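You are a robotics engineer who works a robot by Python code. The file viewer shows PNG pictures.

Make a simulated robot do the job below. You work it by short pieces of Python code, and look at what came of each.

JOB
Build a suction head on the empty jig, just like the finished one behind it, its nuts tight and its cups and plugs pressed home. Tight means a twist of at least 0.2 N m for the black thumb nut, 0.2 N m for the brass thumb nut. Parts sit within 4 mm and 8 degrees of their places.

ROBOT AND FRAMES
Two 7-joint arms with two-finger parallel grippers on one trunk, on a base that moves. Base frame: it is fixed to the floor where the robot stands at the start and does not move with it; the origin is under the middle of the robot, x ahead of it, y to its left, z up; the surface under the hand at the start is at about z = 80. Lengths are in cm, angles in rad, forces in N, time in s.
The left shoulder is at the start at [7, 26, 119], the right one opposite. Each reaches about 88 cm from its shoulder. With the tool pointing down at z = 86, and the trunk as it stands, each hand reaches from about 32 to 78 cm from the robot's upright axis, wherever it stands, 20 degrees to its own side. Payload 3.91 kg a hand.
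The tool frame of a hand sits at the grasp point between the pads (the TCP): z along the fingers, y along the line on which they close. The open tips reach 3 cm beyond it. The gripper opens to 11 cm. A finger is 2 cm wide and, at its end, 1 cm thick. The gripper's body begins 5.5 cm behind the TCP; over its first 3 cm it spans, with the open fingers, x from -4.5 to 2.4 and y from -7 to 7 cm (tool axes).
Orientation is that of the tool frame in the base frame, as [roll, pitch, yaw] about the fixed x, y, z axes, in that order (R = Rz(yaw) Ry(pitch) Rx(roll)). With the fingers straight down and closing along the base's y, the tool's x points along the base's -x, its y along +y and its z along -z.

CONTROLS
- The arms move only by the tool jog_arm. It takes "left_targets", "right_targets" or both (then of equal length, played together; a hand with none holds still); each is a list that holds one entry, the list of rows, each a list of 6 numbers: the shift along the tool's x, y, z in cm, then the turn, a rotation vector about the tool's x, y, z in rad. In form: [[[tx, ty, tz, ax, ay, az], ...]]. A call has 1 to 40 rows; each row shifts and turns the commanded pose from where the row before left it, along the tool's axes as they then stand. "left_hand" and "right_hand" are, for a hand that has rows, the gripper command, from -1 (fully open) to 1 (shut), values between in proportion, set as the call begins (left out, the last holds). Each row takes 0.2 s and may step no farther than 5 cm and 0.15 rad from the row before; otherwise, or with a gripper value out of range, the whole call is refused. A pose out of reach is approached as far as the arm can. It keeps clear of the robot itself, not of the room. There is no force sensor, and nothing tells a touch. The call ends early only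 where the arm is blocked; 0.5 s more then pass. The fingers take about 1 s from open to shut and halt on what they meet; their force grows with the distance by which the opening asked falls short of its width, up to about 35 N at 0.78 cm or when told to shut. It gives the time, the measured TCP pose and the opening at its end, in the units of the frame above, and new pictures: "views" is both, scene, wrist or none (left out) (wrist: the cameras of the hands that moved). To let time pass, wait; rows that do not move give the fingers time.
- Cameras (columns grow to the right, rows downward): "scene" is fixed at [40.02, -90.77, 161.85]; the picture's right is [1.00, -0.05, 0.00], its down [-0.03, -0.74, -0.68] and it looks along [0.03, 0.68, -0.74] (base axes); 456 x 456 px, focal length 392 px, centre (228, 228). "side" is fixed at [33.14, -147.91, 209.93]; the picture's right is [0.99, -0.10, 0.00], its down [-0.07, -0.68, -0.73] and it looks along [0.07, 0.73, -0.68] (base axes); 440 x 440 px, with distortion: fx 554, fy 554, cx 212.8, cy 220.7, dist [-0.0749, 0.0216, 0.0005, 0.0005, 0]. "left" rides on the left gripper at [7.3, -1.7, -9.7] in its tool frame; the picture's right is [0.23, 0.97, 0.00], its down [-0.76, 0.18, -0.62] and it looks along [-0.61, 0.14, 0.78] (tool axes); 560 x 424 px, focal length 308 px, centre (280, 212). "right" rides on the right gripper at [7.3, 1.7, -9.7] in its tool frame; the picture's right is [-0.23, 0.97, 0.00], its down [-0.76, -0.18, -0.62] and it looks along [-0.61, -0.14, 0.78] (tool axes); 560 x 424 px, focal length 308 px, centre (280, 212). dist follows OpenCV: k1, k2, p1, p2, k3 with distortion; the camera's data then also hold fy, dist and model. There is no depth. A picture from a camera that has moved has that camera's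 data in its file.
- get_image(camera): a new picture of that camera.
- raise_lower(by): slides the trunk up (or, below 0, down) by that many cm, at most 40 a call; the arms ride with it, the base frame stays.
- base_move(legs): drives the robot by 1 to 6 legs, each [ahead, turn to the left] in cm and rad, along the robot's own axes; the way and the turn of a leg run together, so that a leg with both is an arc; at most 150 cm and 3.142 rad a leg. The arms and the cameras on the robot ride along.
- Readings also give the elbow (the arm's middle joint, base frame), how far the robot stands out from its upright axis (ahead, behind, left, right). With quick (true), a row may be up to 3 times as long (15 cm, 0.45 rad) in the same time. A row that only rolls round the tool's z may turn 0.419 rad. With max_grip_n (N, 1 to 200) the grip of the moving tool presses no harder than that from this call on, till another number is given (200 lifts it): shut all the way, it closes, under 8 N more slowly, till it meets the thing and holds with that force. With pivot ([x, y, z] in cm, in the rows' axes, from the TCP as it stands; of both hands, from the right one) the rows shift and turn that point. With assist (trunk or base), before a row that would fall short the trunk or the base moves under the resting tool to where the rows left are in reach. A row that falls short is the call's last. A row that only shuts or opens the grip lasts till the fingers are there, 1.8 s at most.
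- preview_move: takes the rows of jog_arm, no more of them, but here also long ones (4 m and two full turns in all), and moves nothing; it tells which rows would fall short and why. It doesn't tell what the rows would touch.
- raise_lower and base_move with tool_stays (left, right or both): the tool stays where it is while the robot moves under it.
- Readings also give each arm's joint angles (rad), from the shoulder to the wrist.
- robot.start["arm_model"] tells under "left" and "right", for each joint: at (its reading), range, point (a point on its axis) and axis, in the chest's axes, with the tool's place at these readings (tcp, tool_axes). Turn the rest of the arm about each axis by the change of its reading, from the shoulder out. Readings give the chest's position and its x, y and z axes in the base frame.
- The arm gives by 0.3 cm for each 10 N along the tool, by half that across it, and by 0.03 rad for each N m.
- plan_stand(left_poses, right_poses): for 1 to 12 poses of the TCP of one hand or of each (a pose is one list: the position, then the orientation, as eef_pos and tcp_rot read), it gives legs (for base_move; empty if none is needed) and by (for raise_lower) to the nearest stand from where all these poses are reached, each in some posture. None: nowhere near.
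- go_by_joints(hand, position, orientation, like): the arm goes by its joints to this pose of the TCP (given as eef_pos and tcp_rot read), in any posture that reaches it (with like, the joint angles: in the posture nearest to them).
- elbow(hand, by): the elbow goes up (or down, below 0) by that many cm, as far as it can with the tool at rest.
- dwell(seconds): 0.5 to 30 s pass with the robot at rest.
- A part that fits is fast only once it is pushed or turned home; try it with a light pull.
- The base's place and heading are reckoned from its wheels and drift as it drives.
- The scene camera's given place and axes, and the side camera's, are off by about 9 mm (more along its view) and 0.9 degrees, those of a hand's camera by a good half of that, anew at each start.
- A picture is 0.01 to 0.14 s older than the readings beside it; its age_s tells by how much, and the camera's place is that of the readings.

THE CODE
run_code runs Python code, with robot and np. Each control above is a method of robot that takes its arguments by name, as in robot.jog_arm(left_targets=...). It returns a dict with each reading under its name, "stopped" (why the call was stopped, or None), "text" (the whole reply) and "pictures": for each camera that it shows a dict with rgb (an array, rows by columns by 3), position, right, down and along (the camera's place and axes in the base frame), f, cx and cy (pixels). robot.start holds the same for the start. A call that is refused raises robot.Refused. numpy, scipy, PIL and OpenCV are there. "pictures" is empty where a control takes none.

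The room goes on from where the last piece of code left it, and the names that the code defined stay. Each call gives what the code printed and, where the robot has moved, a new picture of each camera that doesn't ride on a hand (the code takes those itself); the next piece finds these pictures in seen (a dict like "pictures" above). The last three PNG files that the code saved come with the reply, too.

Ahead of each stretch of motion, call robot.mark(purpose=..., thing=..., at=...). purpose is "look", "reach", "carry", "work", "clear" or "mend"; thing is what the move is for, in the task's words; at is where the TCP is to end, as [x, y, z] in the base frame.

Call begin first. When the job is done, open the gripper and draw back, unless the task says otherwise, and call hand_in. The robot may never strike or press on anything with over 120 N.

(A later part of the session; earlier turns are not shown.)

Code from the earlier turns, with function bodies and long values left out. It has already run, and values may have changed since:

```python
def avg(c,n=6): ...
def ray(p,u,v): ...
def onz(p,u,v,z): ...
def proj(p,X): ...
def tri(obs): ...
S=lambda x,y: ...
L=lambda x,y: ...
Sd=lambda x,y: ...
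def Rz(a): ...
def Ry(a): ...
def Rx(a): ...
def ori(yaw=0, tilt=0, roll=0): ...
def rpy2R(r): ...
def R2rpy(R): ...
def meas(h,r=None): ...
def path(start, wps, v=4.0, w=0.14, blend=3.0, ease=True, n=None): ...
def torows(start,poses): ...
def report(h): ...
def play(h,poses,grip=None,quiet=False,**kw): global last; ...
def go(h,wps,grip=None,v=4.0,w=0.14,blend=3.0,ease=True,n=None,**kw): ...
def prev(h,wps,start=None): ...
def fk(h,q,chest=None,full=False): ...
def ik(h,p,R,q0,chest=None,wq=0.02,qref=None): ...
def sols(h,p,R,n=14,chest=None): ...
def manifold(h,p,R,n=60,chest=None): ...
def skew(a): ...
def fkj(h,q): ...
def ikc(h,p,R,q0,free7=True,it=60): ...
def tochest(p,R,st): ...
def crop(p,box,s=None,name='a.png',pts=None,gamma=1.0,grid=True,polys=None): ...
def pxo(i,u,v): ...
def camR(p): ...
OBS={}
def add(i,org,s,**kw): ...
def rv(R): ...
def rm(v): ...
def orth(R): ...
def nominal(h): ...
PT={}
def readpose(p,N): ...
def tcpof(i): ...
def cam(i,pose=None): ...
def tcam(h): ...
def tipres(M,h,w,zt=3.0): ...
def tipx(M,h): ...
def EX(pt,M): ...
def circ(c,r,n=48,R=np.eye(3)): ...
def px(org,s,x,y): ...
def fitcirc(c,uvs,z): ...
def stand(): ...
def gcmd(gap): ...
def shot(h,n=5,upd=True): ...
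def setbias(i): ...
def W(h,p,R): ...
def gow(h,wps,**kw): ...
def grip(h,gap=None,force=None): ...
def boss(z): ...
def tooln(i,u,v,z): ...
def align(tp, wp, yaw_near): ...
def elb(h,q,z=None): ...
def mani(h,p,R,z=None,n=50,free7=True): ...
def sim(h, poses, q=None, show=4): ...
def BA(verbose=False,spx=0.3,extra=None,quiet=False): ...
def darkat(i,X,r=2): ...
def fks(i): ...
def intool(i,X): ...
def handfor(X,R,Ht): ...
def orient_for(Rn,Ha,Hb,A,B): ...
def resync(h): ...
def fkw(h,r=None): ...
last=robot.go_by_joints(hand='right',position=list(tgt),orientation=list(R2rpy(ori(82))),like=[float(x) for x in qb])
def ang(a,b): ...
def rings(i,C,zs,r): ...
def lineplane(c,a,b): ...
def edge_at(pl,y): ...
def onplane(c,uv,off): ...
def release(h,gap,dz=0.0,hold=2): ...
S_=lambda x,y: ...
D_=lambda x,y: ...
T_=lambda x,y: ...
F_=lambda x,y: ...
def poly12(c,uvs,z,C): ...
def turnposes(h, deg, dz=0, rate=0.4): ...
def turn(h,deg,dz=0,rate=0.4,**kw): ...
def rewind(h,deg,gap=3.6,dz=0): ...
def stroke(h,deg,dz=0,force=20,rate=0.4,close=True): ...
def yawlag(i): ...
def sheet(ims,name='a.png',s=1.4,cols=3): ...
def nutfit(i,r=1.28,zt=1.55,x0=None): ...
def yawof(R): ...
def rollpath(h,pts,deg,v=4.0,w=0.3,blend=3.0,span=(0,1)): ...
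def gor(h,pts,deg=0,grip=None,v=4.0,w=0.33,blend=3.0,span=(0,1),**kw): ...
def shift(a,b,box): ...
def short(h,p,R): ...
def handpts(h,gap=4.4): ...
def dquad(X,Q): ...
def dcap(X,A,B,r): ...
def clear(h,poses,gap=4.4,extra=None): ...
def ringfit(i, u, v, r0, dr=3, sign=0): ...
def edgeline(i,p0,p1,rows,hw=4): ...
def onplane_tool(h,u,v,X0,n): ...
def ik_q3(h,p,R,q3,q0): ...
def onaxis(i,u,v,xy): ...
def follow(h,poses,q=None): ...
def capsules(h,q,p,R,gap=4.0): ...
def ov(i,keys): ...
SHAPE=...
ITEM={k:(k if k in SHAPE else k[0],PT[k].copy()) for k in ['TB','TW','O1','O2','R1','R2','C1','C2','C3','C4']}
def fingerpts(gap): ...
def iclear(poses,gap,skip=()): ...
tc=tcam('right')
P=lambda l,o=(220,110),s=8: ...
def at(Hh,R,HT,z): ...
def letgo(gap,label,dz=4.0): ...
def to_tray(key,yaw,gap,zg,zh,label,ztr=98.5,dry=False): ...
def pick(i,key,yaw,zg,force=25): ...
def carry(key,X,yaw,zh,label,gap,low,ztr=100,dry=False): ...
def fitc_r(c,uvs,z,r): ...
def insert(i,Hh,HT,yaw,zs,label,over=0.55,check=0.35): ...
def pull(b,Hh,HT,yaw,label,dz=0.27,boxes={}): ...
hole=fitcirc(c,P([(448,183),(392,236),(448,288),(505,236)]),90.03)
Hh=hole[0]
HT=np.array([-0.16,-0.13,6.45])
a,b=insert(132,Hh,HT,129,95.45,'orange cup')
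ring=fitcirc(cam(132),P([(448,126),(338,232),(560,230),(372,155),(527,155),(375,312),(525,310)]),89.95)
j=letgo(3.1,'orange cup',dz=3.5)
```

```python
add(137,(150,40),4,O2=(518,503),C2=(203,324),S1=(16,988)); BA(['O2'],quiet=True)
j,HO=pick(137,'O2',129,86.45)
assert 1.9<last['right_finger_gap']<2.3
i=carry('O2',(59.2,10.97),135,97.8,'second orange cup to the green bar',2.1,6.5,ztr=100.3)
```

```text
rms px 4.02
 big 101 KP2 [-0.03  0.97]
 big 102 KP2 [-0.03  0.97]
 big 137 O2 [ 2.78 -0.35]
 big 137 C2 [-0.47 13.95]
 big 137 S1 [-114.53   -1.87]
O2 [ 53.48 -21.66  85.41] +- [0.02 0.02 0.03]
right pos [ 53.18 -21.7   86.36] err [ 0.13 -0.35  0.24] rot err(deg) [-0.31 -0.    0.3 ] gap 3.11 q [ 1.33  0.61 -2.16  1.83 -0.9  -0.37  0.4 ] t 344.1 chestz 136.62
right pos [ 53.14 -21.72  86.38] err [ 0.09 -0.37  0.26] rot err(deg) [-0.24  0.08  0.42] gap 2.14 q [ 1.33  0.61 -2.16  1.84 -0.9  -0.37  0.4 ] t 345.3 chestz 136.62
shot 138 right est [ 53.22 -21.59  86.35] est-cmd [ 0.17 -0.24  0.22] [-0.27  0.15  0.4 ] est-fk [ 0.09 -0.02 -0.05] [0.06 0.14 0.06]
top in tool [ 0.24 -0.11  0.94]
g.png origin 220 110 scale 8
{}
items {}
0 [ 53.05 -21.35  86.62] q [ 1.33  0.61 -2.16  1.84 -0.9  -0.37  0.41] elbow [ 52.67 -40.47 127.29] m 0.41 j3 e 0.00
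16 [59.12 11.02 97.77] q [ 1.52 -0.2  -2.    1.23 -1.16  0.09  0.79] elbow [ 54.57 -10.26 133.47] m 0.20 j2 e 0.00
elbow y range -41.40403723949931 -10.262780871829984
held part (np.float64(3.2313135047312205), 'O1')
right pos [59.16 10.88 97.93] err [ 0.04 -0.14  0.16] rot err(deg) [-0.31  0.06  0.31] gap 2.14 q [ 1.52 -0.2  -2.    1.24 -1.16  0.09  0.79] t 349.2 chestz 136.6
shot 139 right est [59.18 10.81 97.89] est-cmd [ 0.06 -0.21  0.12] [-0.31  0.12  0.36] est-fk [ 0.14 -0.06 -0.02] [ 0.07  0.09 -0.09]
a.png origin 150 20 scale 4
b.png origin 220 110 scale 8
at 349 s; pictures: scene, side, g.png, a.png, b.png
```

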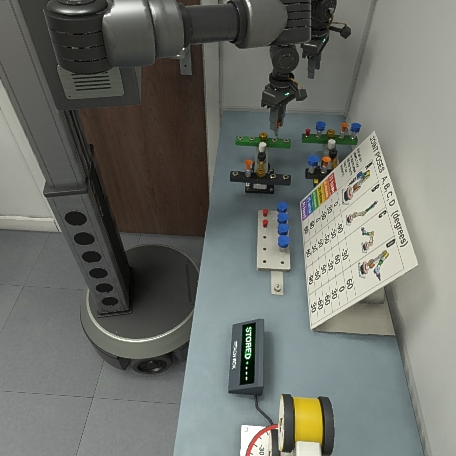

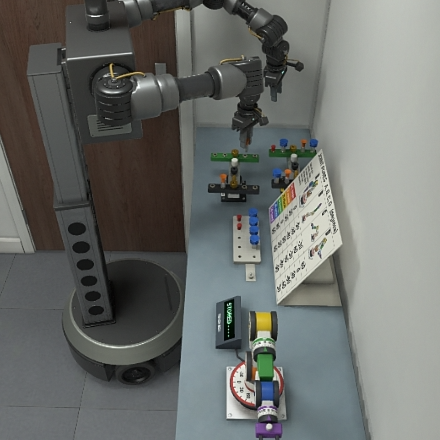

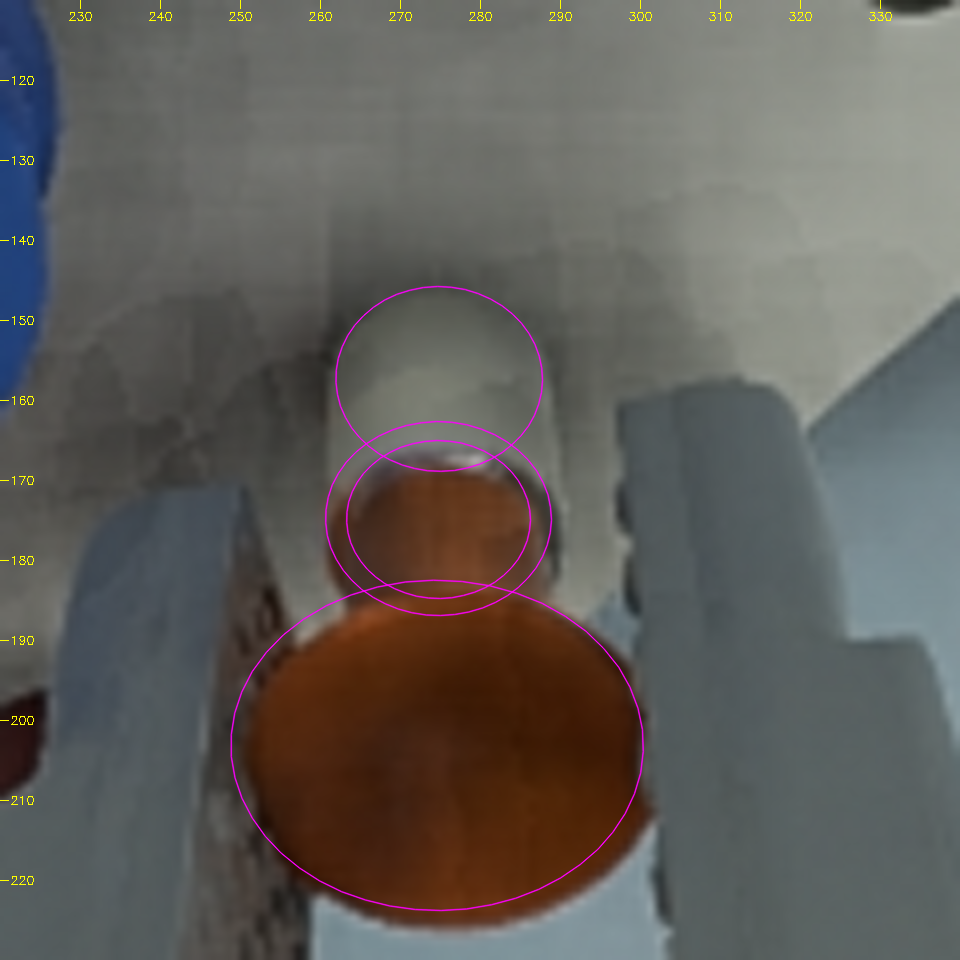

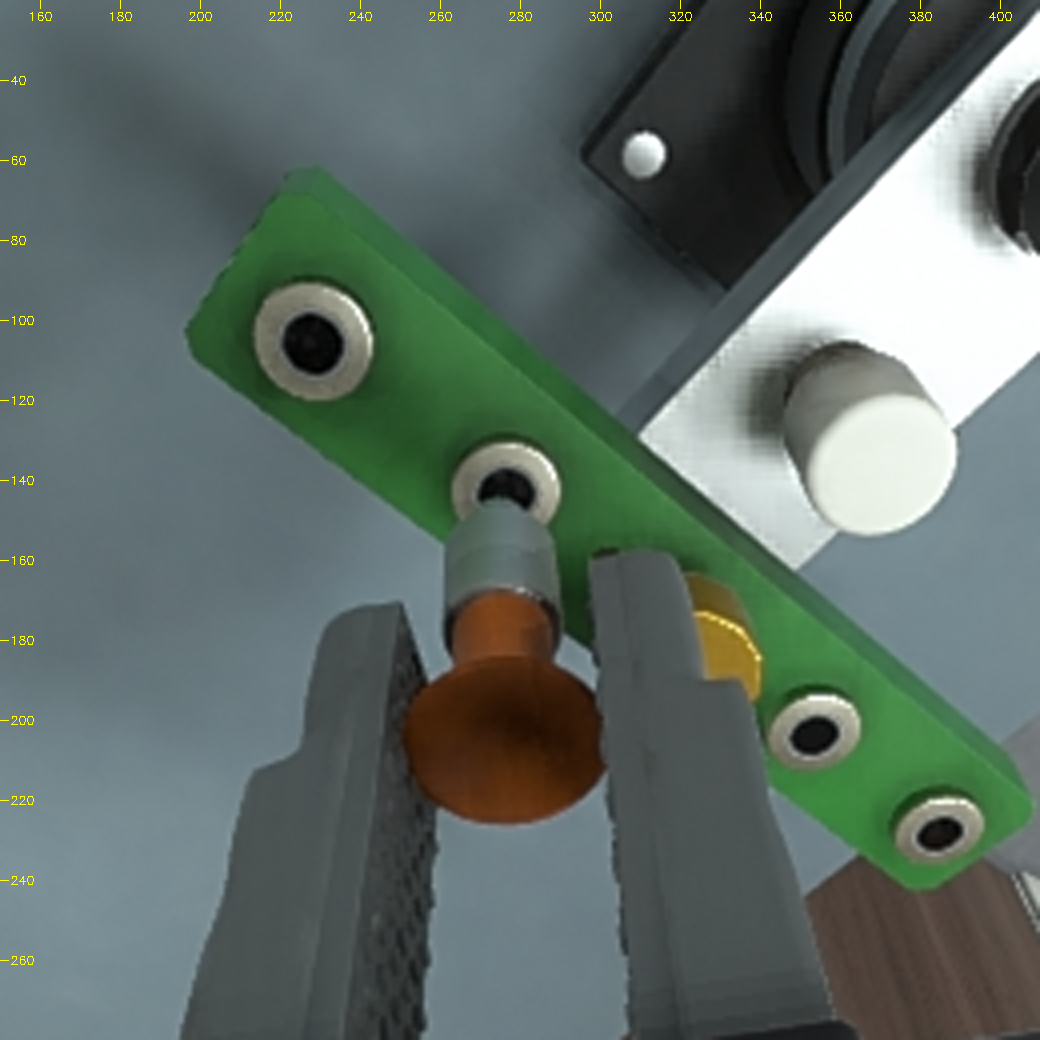

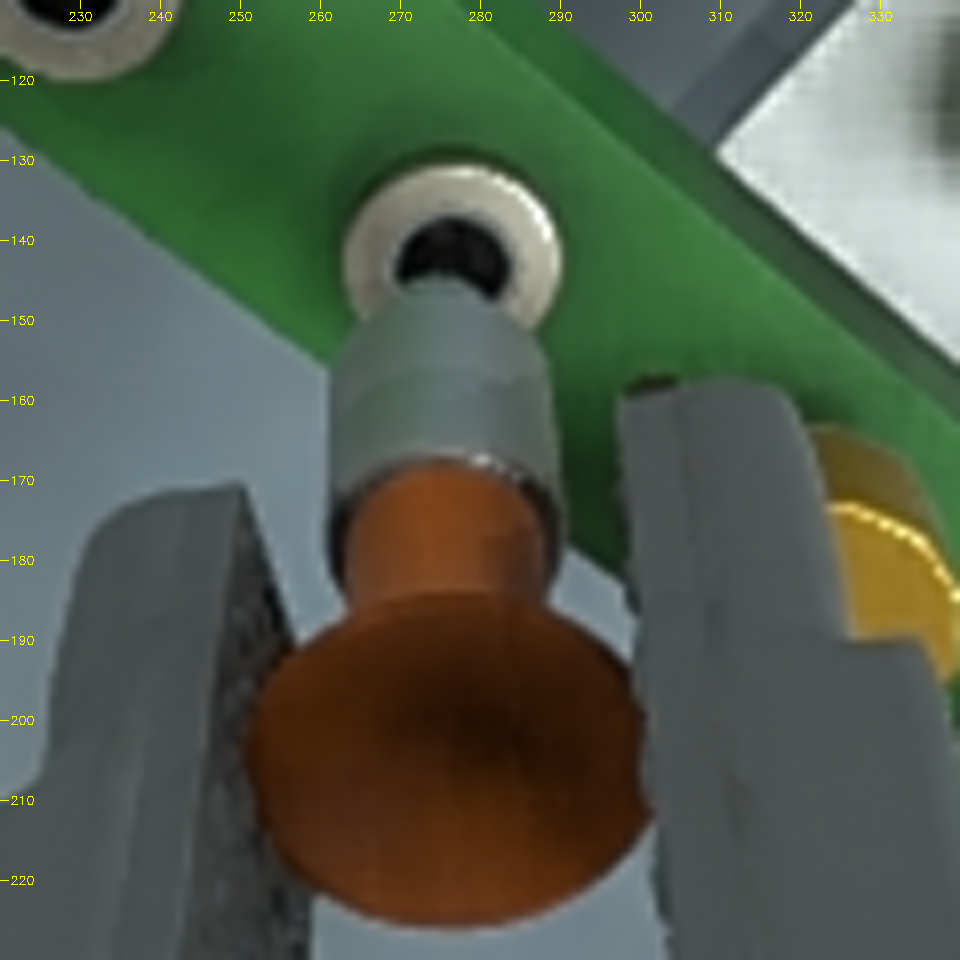

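```python
OBS[(137,'J3')]=OBS.pop((137,'S1')); add(139,(150,20),4,J4=(644,154)); BA(quiet=True); BA(quiet=True)
c=cam(139); t,Rr=tcpof(139); print(t); HO=intool(138,PT['O2']); print(HO)
print('top',fitcirc(tc,P([(450,928),(340,902),(570,903),(450,591),(310,635),(590,635),(246,755)]),HO[2]))
print('base',fitc_r(tc,P([(365,322),(515,322),(335,365),(546,365)]),HO[2]+4.2,0.74))
print('stem',fitc_r(tc,P([(437,275),(400,287),(475,287)]),HO[2]+5.2,0.4))
print('hole',fitc_r(c,P([(452,217),(396,268),(509,268),(412,232),(492,232)]),90.03,0.435))
print('ring',fitc_r(c,P([(452,163),(343,265),(563,262),(375,192),(531,192)]),89.95,0.873))
print('GP4',onz(c,*px((150,20),4,313,343),90.03),'GP2',onz(c,*px((150,20),4,814,735),90.03),'GP1',onz(c,*px((150,20),4,940,833),90.03))
```

```text
rms px 0.17
 big 101 KP2 [-0.06  0.99]
 big 102 KP2 [0.   1.03]
rms px 0.17
 big 101 KP2 [-0.06  0.99]
 big 102 KP2 [0.   1.03]
[59.2  10.83 97.89]
[ 0.23 -0.09  0.91]
top (array([ 0.14, -0.04,  0.91]), np.float64(1.1470143131588046), np.float64(0.015290991112059338))
base (array([ 0.16, -0.13,  5.11]), np.float64(0.005))
stem (array([ 0.17, -0.15,  6.11]), np.float64(0.004))
hole (array([59.13, 11.07, 90.03]), np.float64(0.005))
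ring (array([59.1 , 11.1 , 89.95]), np.float64(0.015))
GP4 [62.72 10.55 90.03] GP2 [51.99 12.09 90.03] GP1 [48.39 12.6  90.03]
at 349 s; pictures: none, as the robot has not moved
```

```python
Hh=np.array([59.13,11.07,90.03]); HT=np.array([0.17,-0.15,6.1])
a,b=insert(139,Hh,HT,135,95.14,'orange cup',over=0.7)
if b: k=pull(b,Hh,HT,135,'orange cup',dz=0.35,boxes=dict(sil=(360,125,410,180),GP4=(200,100,245,145)))
```

```text
right pos [58.77 10.98 95.49] err [-0.05 -0.29  0.12] rot err(deg) [-0.16 -0.12  0.21] gap 2.14 q [ 1.48 -0.21 -2.02  1.2  -1.13  0.06  0.78] t 351.7 chestz 136.6
shot 140 right est [58.77 11.   95.49] est-cmd [-0.05 -0.27  0.12] [-0.19 -0.12  0.22] est-fk [ 0.03 -0.17 -0.06] [ 0.04  0.06 -0.07]
entry error -0.00
right pos [58.94 11.31 94.86] err [0.12 0.04 0.54] rot err(deg) [-0.16 -0.44  0.27] gap 2.14 q [ 1.46 -0.22 -2.03  1.18 -1.13  0.06  0.77] t 353.1 chestz 136.52
shot 141 right est [58.89 11.26 94.86] est-cmd [ 0.07 -0.01  0.54] [-0.12 -0.42  0.27] est-fk [0.06 0.   0.06] [ 0.12 -0.12 -0.05]
stop at 94.86 expected 95.14 force N 14
a.png origin 150 20 scale 4
right pos [58.78 11.14 95.18] err [-0.04 -0.13  0.09] rot err(deg) [-0.04 -0.24  0.27] gap 2.14 q [ 1.47 -0.21 -2.02  1.2  -1.13  0.05  0.77] t 354.4 chestz 136.57
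shot 142 right est [58.87 11.18 95.12] est-cmd [ 0.05 -0.1   0.03] [ 0.01 -0.23  0.34] est-fk [ 0.15 -0.06 -0.09] [-0.1   0.13 -0.08]
rose 0.26
sil [-0.16 -1.19]
GP4 [0.35 0.72]
at 354 s; pictures: scene, side, a.png, b.png
```

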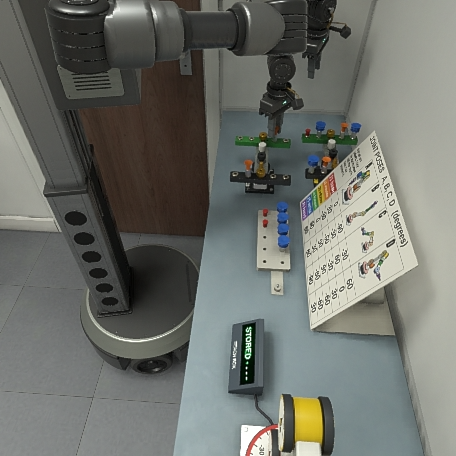

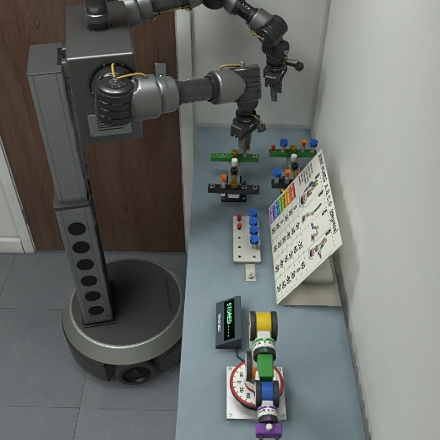

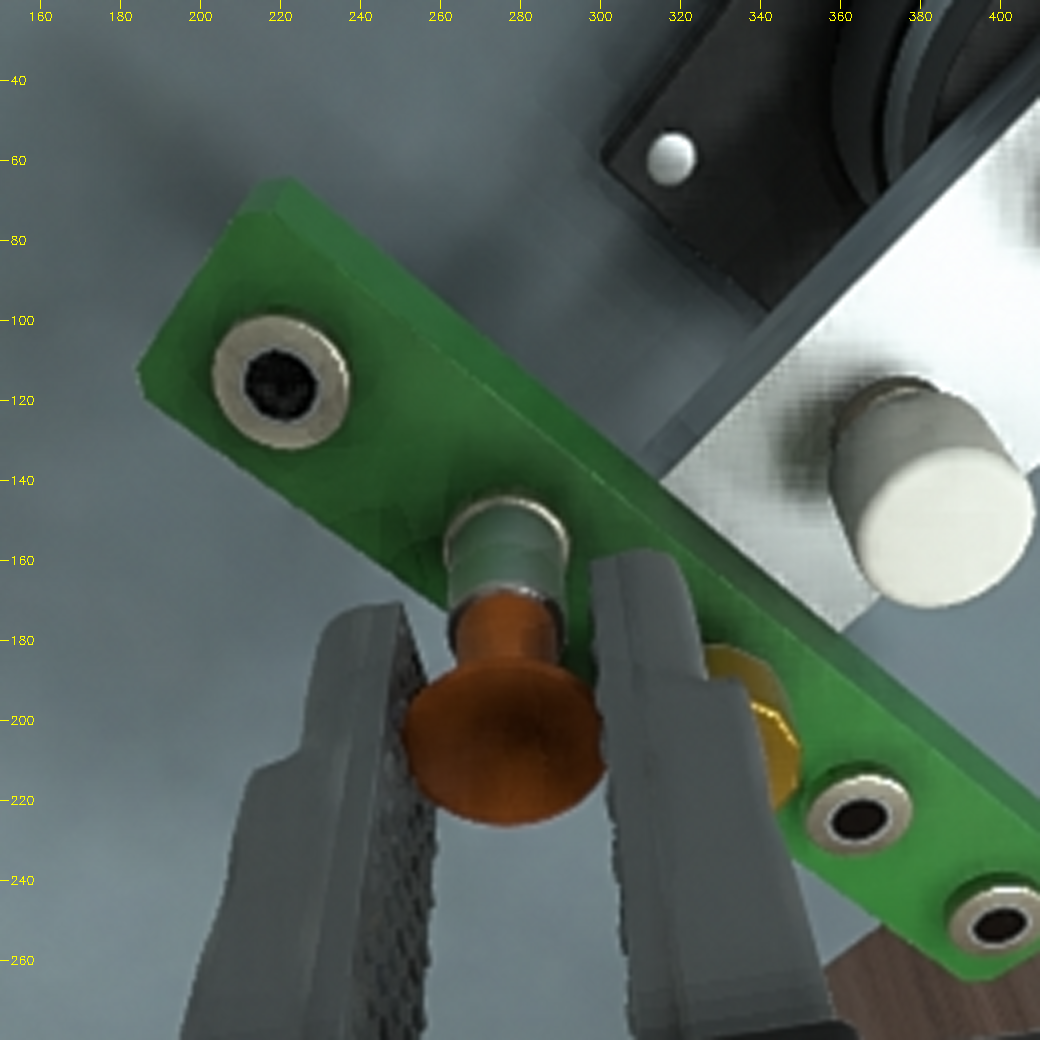

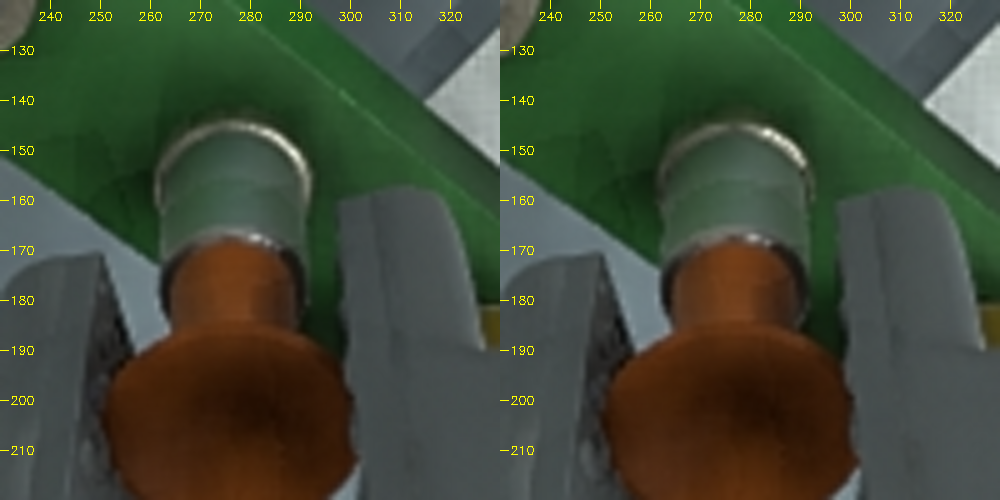

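```python
k2=pull(k,Hh,HT,135,'orange cup',dz=0.38,boxes=dict(ring=(258,138,296,152),sil=(360,125,410,180),GP4=(200,100,245,145)))
```

```text
right pos [58.82 11.09 95.22] err [ 0.   -0.18 -0.16] rot err(deg) [ 0.   -0.2   0.15] gap 2.14 q [ 1.47 -0.21 -2.02  1.21 -1.13  0.05  0.78] t 355.1 chestz 136.49
shot 143 right est [58.82 11.05 95.29] est-cmd [-0.   -0.22 -0.09] [ 0.04 -0.26  0.23] est-fk [ 0.14 -0.07  0.07] [ 0.01 -0.01 -0.03]
rose 0.17
ring [-0.57  0.45]
sil [-0.84 -0.17]
GP4 [-0.46  0.81]
at 355 s; pictures: scene, side, b.png
```

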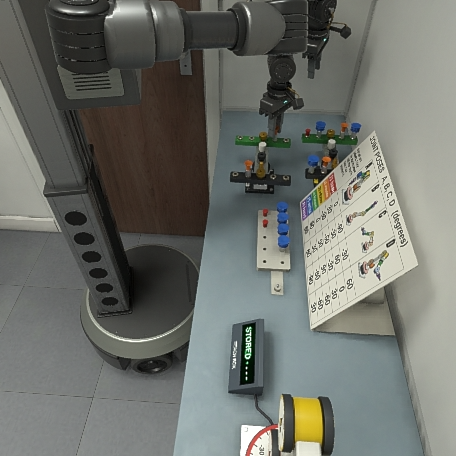

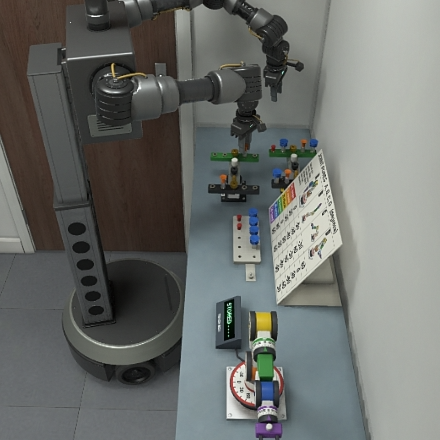

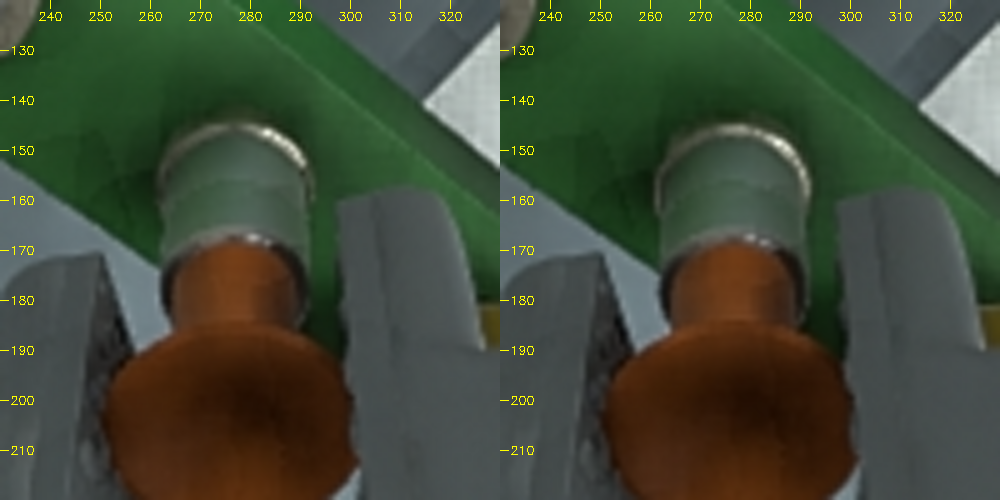

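```python
ITEM['O2']=('O',np.array([59.13,11.07,94.2]))
SHAPE['B']=[(0,-2.0,2.0)]
PORT=dict(GP1=(48.39,12.6),GP2=(51.99,12.09),GP3=(59.13,11.07),GP4=(62.72,10.55),KP1=(45.99,-4.76),KP2=(49.55,-5.28),KP3=(56.7,-6.34),KP4=(60.26,-6.86))
for k_,v in PORT.items(): ITEM['b'+k_]=('B',np.array([v[0],v[1],90.05]))
ITEM['bK']=('B',np.array([53.12,-5.82,90.0])); ITEM['bG']=('B',np.array([55.55,11.58,90.0]))
j=letgo(3.1,'second orange cup',dz=3.5); crop(j,(150,20,410,280),4,'b.png')
to_tray('C4',100,4.0,86.45,90.3,'blue cup in the tray',ztr=99.5,dry=True)
```

```text
shot 144 right est [58.92 11.2  99.  ] est-cmd [ 0.1  -0.07  0.12] [-0.28  0.14  0.3 ] est-fk [0.18 0.11 0.19] [0.12 0.02 0.07]
b.png origin 150 20 scale 4
{'sign': (5.5, 10, [1.0, -3.0, 3.0]), 'modelK': (4.9, 10, [-2.4, -7.0, -5.5])}
items {}
0 [58.82 10.11 99.24] q [ 1.56 -0.16 -1.98  1.33 -1.17  0.09  0.84] elbow [ 55.2  -11.62 134.65] m 0.24 j2 e 0.00
10 [ 58.76 -13.63  90.15] q [ 1.39  0.43 -2.02  1.69 -1.07 -0.22  1.18] elbow [ 55.52 -33.71 128.36] m 0.40 j5 e 0.00
elbow y range -33.86726202935004 -11.621498470691344
descent:
items {'R2': (0.77, 9), 'C3': (1.55, 5), 'C4': (0.42, 9)}
{'sign': (3.5, 9, [1.0, -3.0, 3.0]), 'modelK': (4.5, 5, [-2.4, -7.0, -5.5])}
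at 357 s; pictures: scene, side, b.png
```

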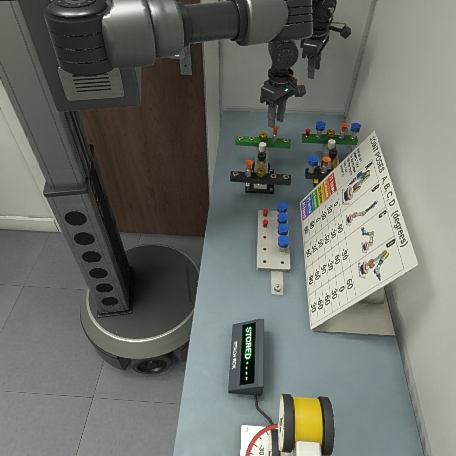

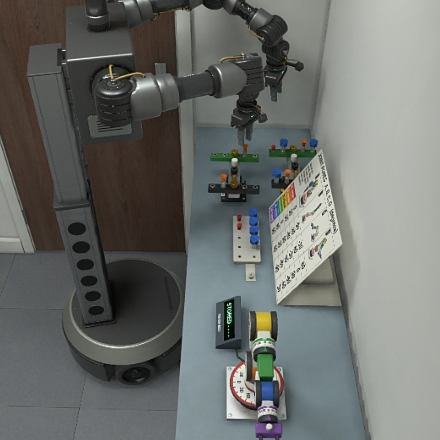

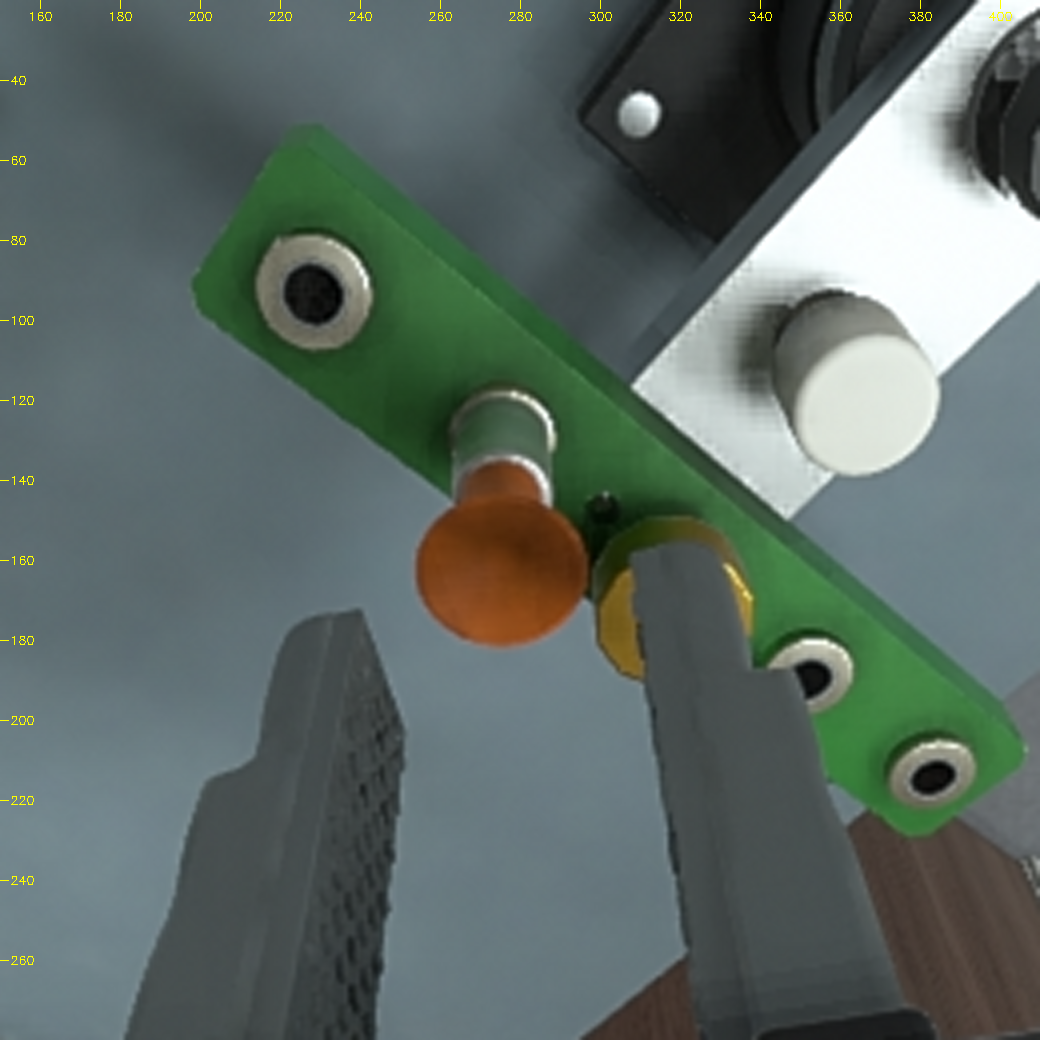

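```python
i=to_tray('C4',95,4.0,86.45,90.3,'blue cup in the tray',ztr=99.5)
c=cam(i); print({k:proj(c,PT[k]).round(0) for k in ('C4','C3','R2','R1','J1','J3')})
```

```text
{'sign': (5.5, 10, [1.0, -3.0, 3.0]), 'modelK': (5.0, 4, [1.0, -3.0, 3.0])}
items {}
0 [58.82 10.11 99.24] q [ 1.56 -0.16 -1.98  1.33 -1.17  0.09  0.84] elbow [ 55.2  -11.62 134.65] m 0.24 j2 e 0.00
10 [ 58.76 -13.63  90.15] q [ 1.38  0.43 -2.01  1.69 -1.08 -0.23  1.26] elbow [ 55.45 -33.81 128.15] m 0.39 j5 e 0.00
elbow y range -33.97479210759578 -11.621498470691344
descent:
items {'R2': (0.83, 9), 'C4': (0.42, 9)}
{'sign': (3.6, 9, [1.0, -3.0, 3.0]), 'modelK': (5.0, 8, [-2.4, -7.0, -5.5])}
right pos [ 58.84 -13.91  90.43] err [ 0.08 -0.28  0.28] rot err(deg) [-0.07  0.09  0.37] gap 4.05 q [ 1.37  0.43 -2.    1.68 -1.08 -0.23  1.24] t 359.5 chestz 136.65
shot 145 right est [ 58.88 -13.87  90.41] est-cmd [ 0.12 -0.25  0.26] [-0.04  0.11  0.42] est-fk [ 0.1   0.03 -0.  ] [ 0.07 -0.05  0.01]
a.png origin 150 40 scale 4
{'C4': array([278., 163.]), 'C3': array([275.,  83.]), 'R2': array([353., 142.]), 'R1': array([363.,  66.]), 'J1': array([394., 251.]), 'J3': array([312., 253.])}
at 359 s; pictures: scene, side, a.png
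```

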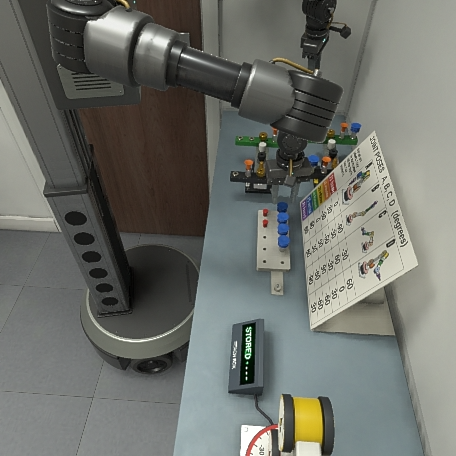

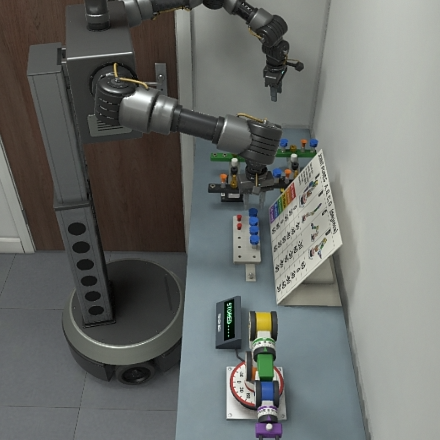

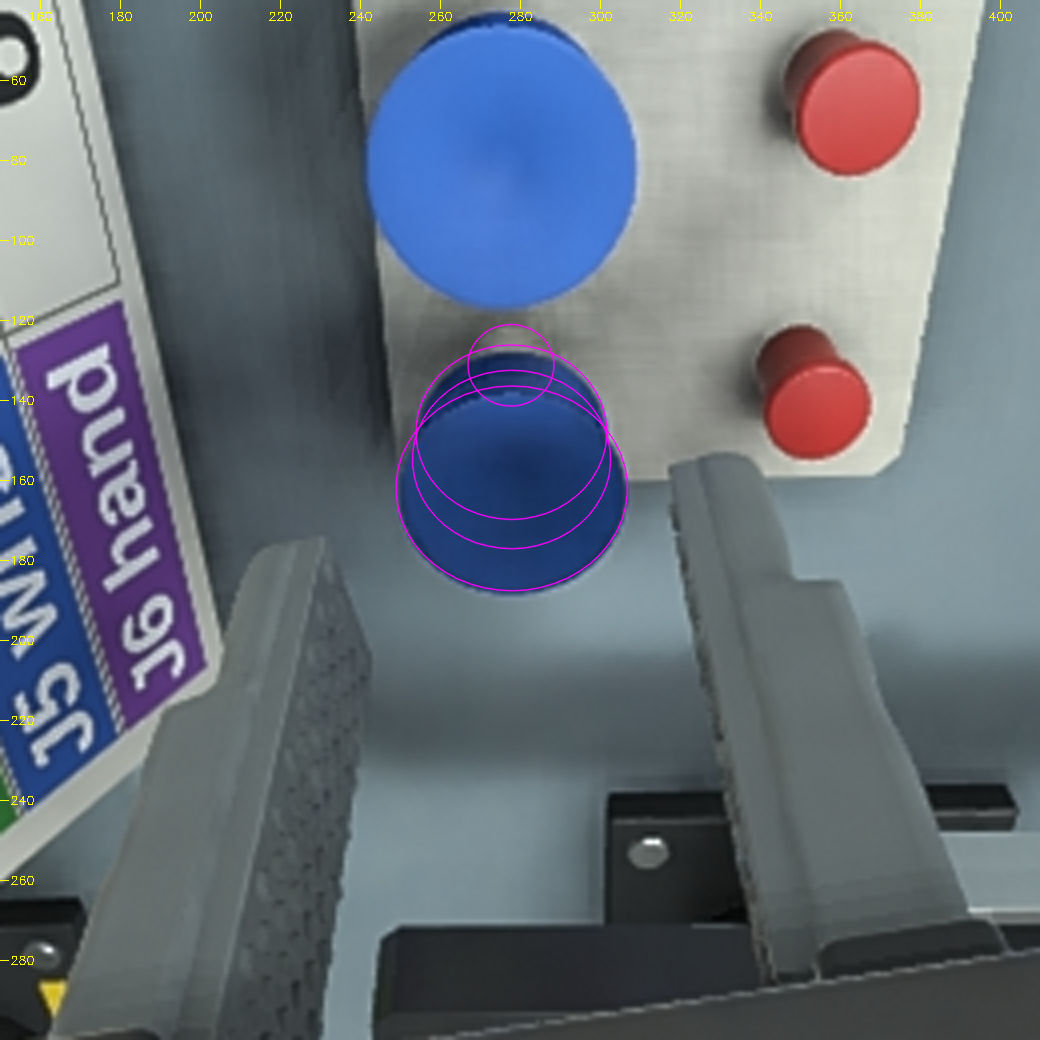

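```python
def addok(i,org,s,**kw):
    c=cam(i)
    for k,xy in kw.items():
        e=np.array(px(org,s,*xy))-proj(c,PT[k])
        if np.abs(e).max()>4: raise RuntimeError(f'landmark {k} off by {e}')
    add(i,org,s,**kw); BA(quiet=True)
addok(145,(150,40),4,C4=(512,494),C3=(502,167),R1=(858,106),R2=(817,411),J3=(649,852))
j,HC=pick(145,'C4',95,86.45)
assert 2.7<last['right_finger_gap']<3.3
i=carry('C4',PORT['GP4'],160,97.8,'blue cup to the green bar',3.0,6.4,ztr=100.3)
```

```text
rms px 0.18
 big 101 KP2 [-0.08  1.  ]
 big 102 KP2 [0.03 1.06]
right pos [ 58.99 -13.92  86.48] err [ 0.22 -0.34  0.24] rot err(deg) [-0.23  0.19  0.37] gap 4.05 q [ 1.29  0.41 -2.01  1.57 -1.02 -0.25  1.18] t 360.8 chestz 136.65
right pos [ 58.87 -13.9   86.4 ] err [ 0.1  -0.32  0.16] rot err(deg) [-0.14 -0.28  0.43] gap 2.89 q [ 1.29  0.41 -2.02  1.58 -1.02 -0.27  1.18] t 361.8 chestz 136.65
shot 146 right est [ 58.81 -13.9   86.39] est-cmd [ 0.05 -0.32  0.15] [-0.14 -0.21  0.42] est-fk [ 0.14 -0.1  -0.04] [ 0.05 -0.11 -0.04]
top in tool [-0.08 -0.1   1.02]
g.png origin 220 110 scale 8
{'sign': (4.3, 0, [1.0, -2.5, 3.0]), 'modelG': (5.4, 14, [0.0, 0.0, 6.4]), 'modelK': (4.7, 7, [1.0, -2.5, 3.0])}
items {'O2': (1.54, 11)}
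0 [ 58.77 -13.58  86.74] q [ 1.3   0.41 -2.01  1.59 -1.02 -0.26  1.19] elbow [ 54.83 -33.14 125.72] m 0.44 j5 e 0.00
14 [62.64 10.6  97.77] q [ 1.54 -0.22 -2.08  1.09 -1.11  0.19  0.26] elbow [ 54.29  -9.51 133.96] m 0.18 j2 e 0.00
elbow y range -34.221011759172676 -9.505473582047768
held part (np.float64(1.7125200512153356), 'bKP4')
right pos [62.72 10.6  97.9 ] err [ 0.08 -0.    0.13] rot err(deg) [-0.05 -0.04  0.23] gap 2.89 q [ 1.52 -0.22 -2.06  1.08 -1.12  0.17  0.24] t 365.3 chestz 137.22
shot 147 right est [62.78 10.53 97.86] est-cmd [ 0.14 -0.07  0.09] [ 0.   -0.08  0.18] est-fk [0.14 0.   0.01] [-0.01 -0.   -0.04]
a.png origin 150 20 scale 4
b.png origin 220 110 scale 8
at 365 s; pictures: scene, side, g.png, a.png, b.png
```

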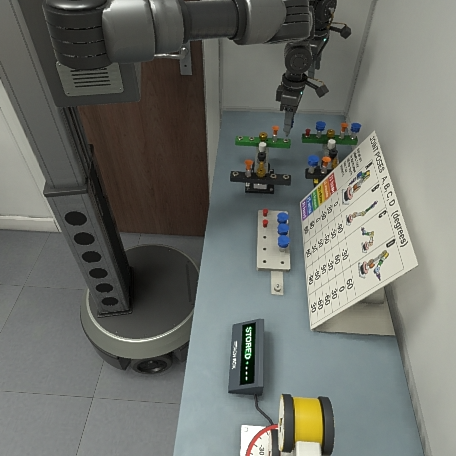

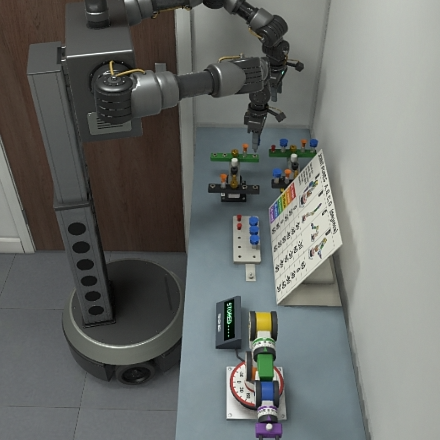

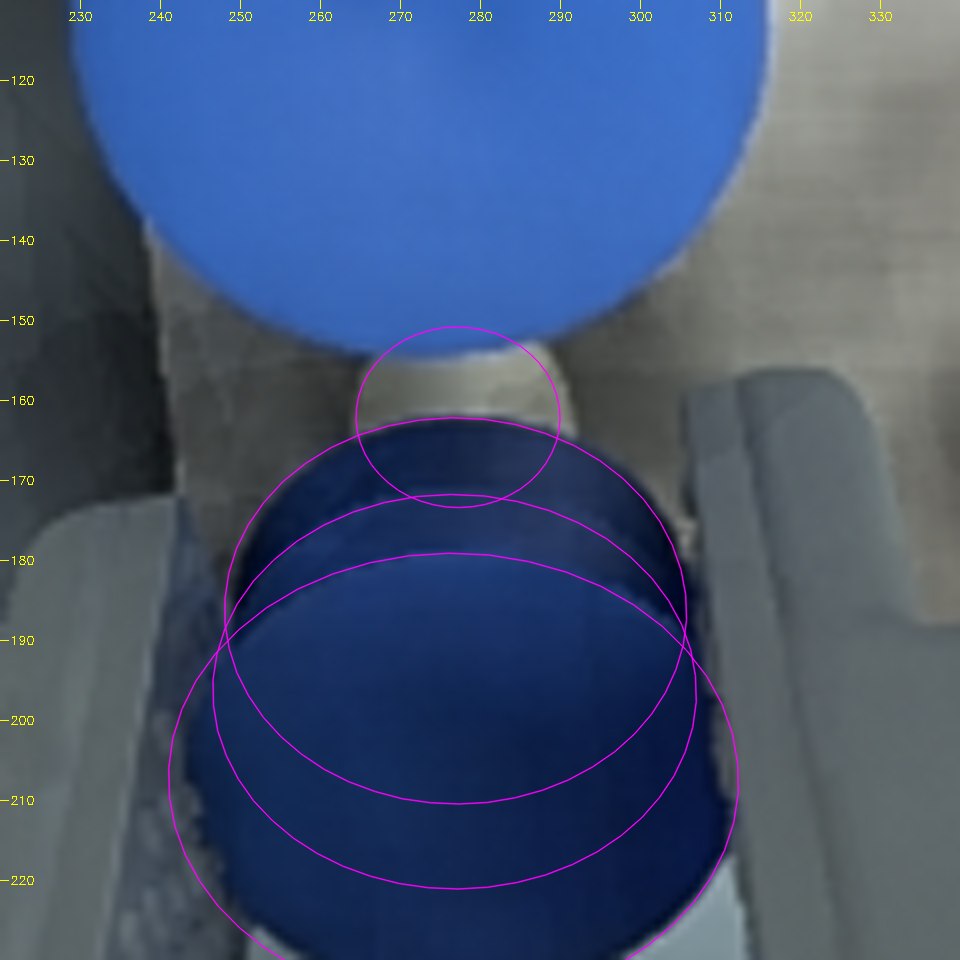

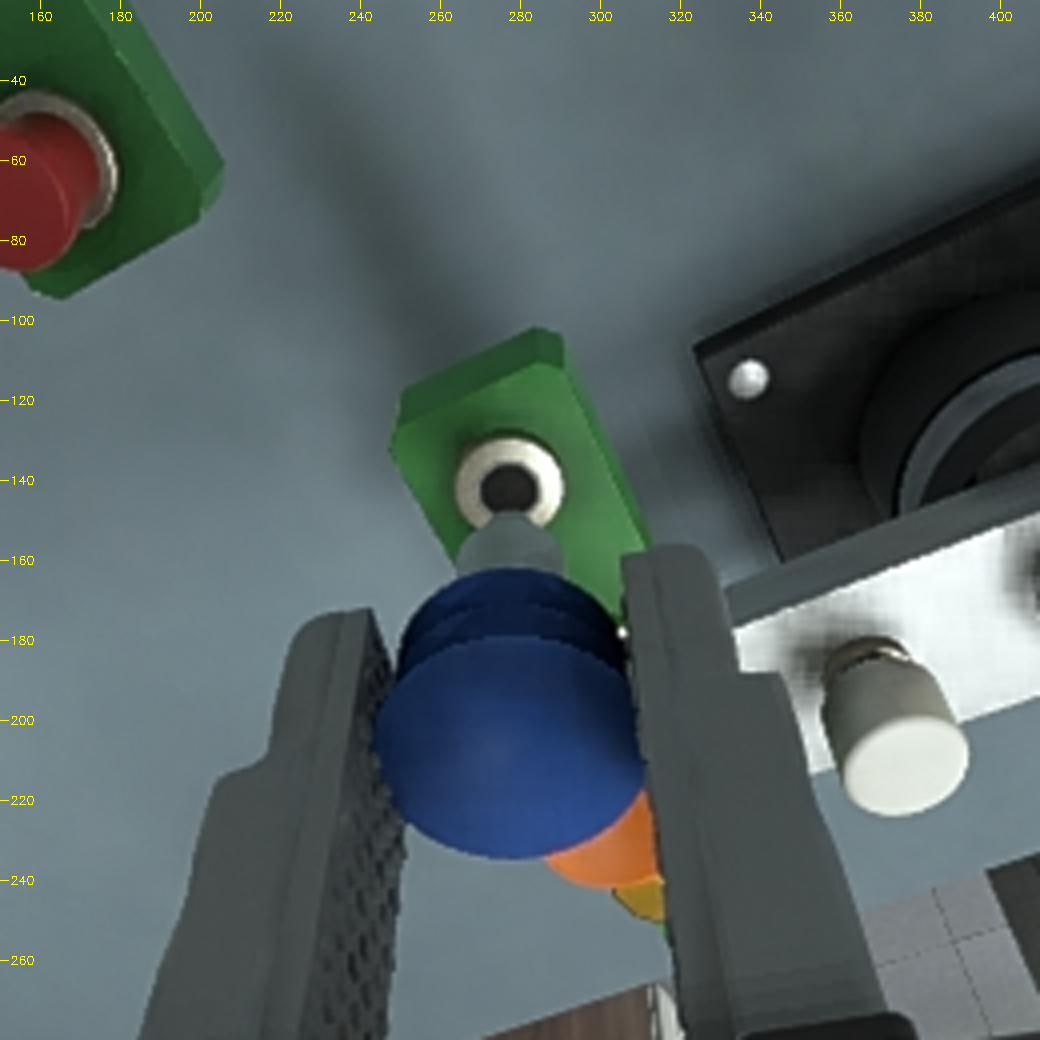

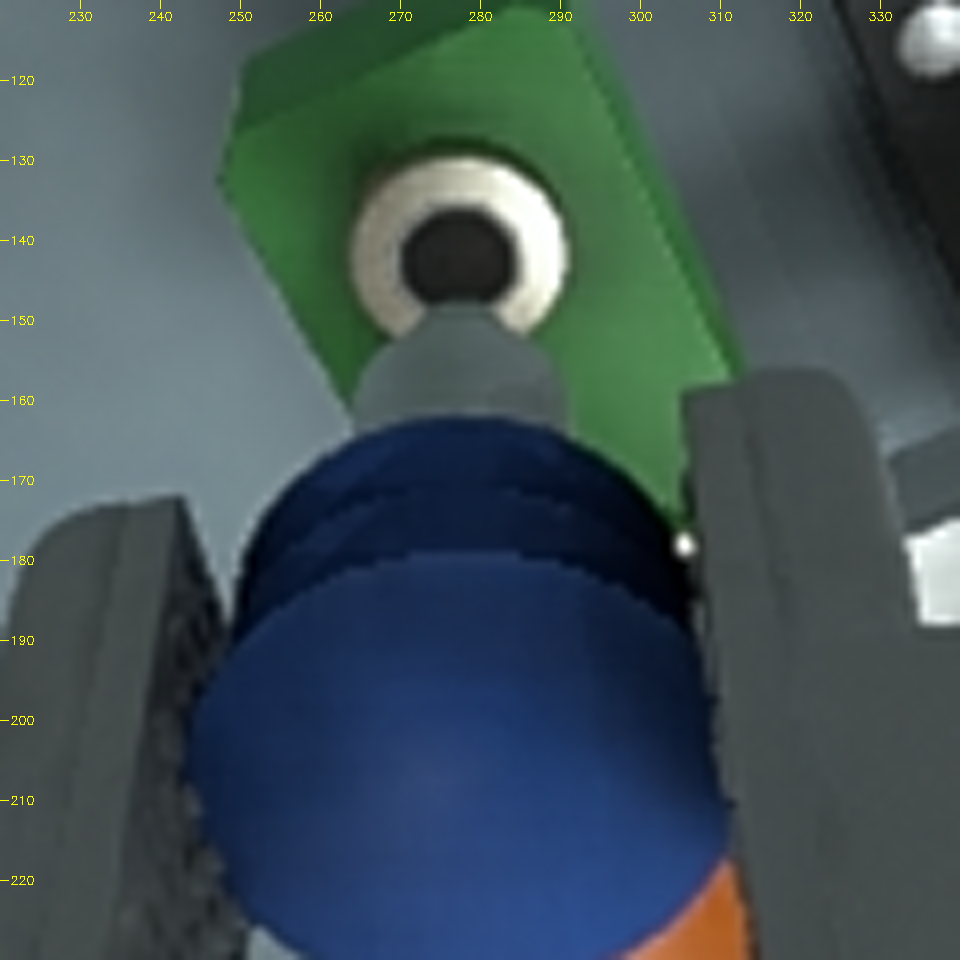

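```python
addok(147,(150,20),4,J4=(749,379))
c=cam(147); t,Rr=tcpof(147); print(t, HC)
base=fitc_r(tc,P([(385,350),(537,350),(360,390),(562,390)]),HC[2]+4.2,0.74); print('base',base)
stem=fitc_r(tc,P([(460,302),(425,312),(497,312)]),HC[2]+5.2,0.4); print('stem',stem)
print('top',fitcirc(tc,P([(460,551),(300,598),(620,595),(720,866),(250,925)])+[px((150,20),4,512,858)],HC[2]))
hole=fitc_r(c,P([(459,206),(402,258),(516,258),(418,222),(500,222)]),90.03,0.435); print('hole',hole)
Hh=hole[0]; HT=np.r_[(base[0][:2]+stem[0][:2])/2,HC[2]+5.2]; zs=90.03+4.2+HC[2]
assert np.abs(Hh[:2]-PORT['GP4']).max()<0.3 and np.abs(HT[:2]).max()<0.3
a,b=insert(147,Hh,HT,160,zs,'blue cup',over=0.8)
if b: k=pull(b,Hh,HT,160,'blue cup',dz=zs+0.3-tcpof(b)[0][2],boxes=dict(ring=(258,138,296,155)))
```

```text
rms px 0.18
 big 101 KP2 [-0.08  1.  ]
 big 102 KP2 [0.03 1.06]
[62.76 10.49 97.87] [-0.08 -0.1   1.02]
base (array([-0.12, -0.05,  5.22]), np.float64(0.011))
stem (array([-0.11, -0.05,  6.22]), np.float64(0.008))
top (array([-0.1 , -0.05,  1.02]), np.float64(1.5477982057340023), np.float64(0.01889562830742686))
hole (array([62.65, 10.62, 90.03]), np.float64(0.006))
right pos [62.53 10.49 95.51] err [-0.09 -0.15  0.01] rot err(deg) [-0.04 -0.06  0.41] gap 2.89 q [ 1.47 -0.24 -2.09  1.03 -1.09  0.16  0.21] t 367.4 chestz 137.22
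shot 148 right est [62.58 10.5  95.48] est-cmd [-0.04 -0.14 -0.02] [-0.02 -0.05  0.35] est-fk [ 0.04 -0.06 -0.03] [-0.06 -0.03 -0.01]
entry error -0.11
right pos [62.87 10.74 95.07] err [0.25 0.1  0.72] rot err(deg) [-0.16 -0.2   0.3 ] gap 2.89 q [ 1.46 -0.25 -2.1   1.   -1.09  0.17  0.2 ] t 369.0 chestz 137.22
shot 149 right est [62.9  10.68 95.09] est-cmd [0.28 0.04 0.74] [-0.14 -0.16  0.35] est-fk [0.13 0.07 0.12] [ 0.01 -0.02  0.07]
stop at 95.09 expected 95.25 force N 21
a.png origin 150 20 scale 4
right pos [62.6  10.5  95.29] err [-0.02 -0.14 -0.16] rot err(deg) [ 0.12 -0.3   0.19] gap 2.89 q [ 1.47 -0.23 -2.08  1.04 -1.09  0.15  0.22] t 370.4 chestz 137.22
shot 150 right est [62.66 10.48 95.29] est-cmd [ 0.03 -0.16 -0.16] [ 0.18 -0.28  0.25] est-fk [ 0.18 -0.03  0.02] [-0.04  0.09 -0.12]
rose 0.2
ring [-0.9  -0.84]
at 370 s; pictures: scene, side, a.png, b.png
```

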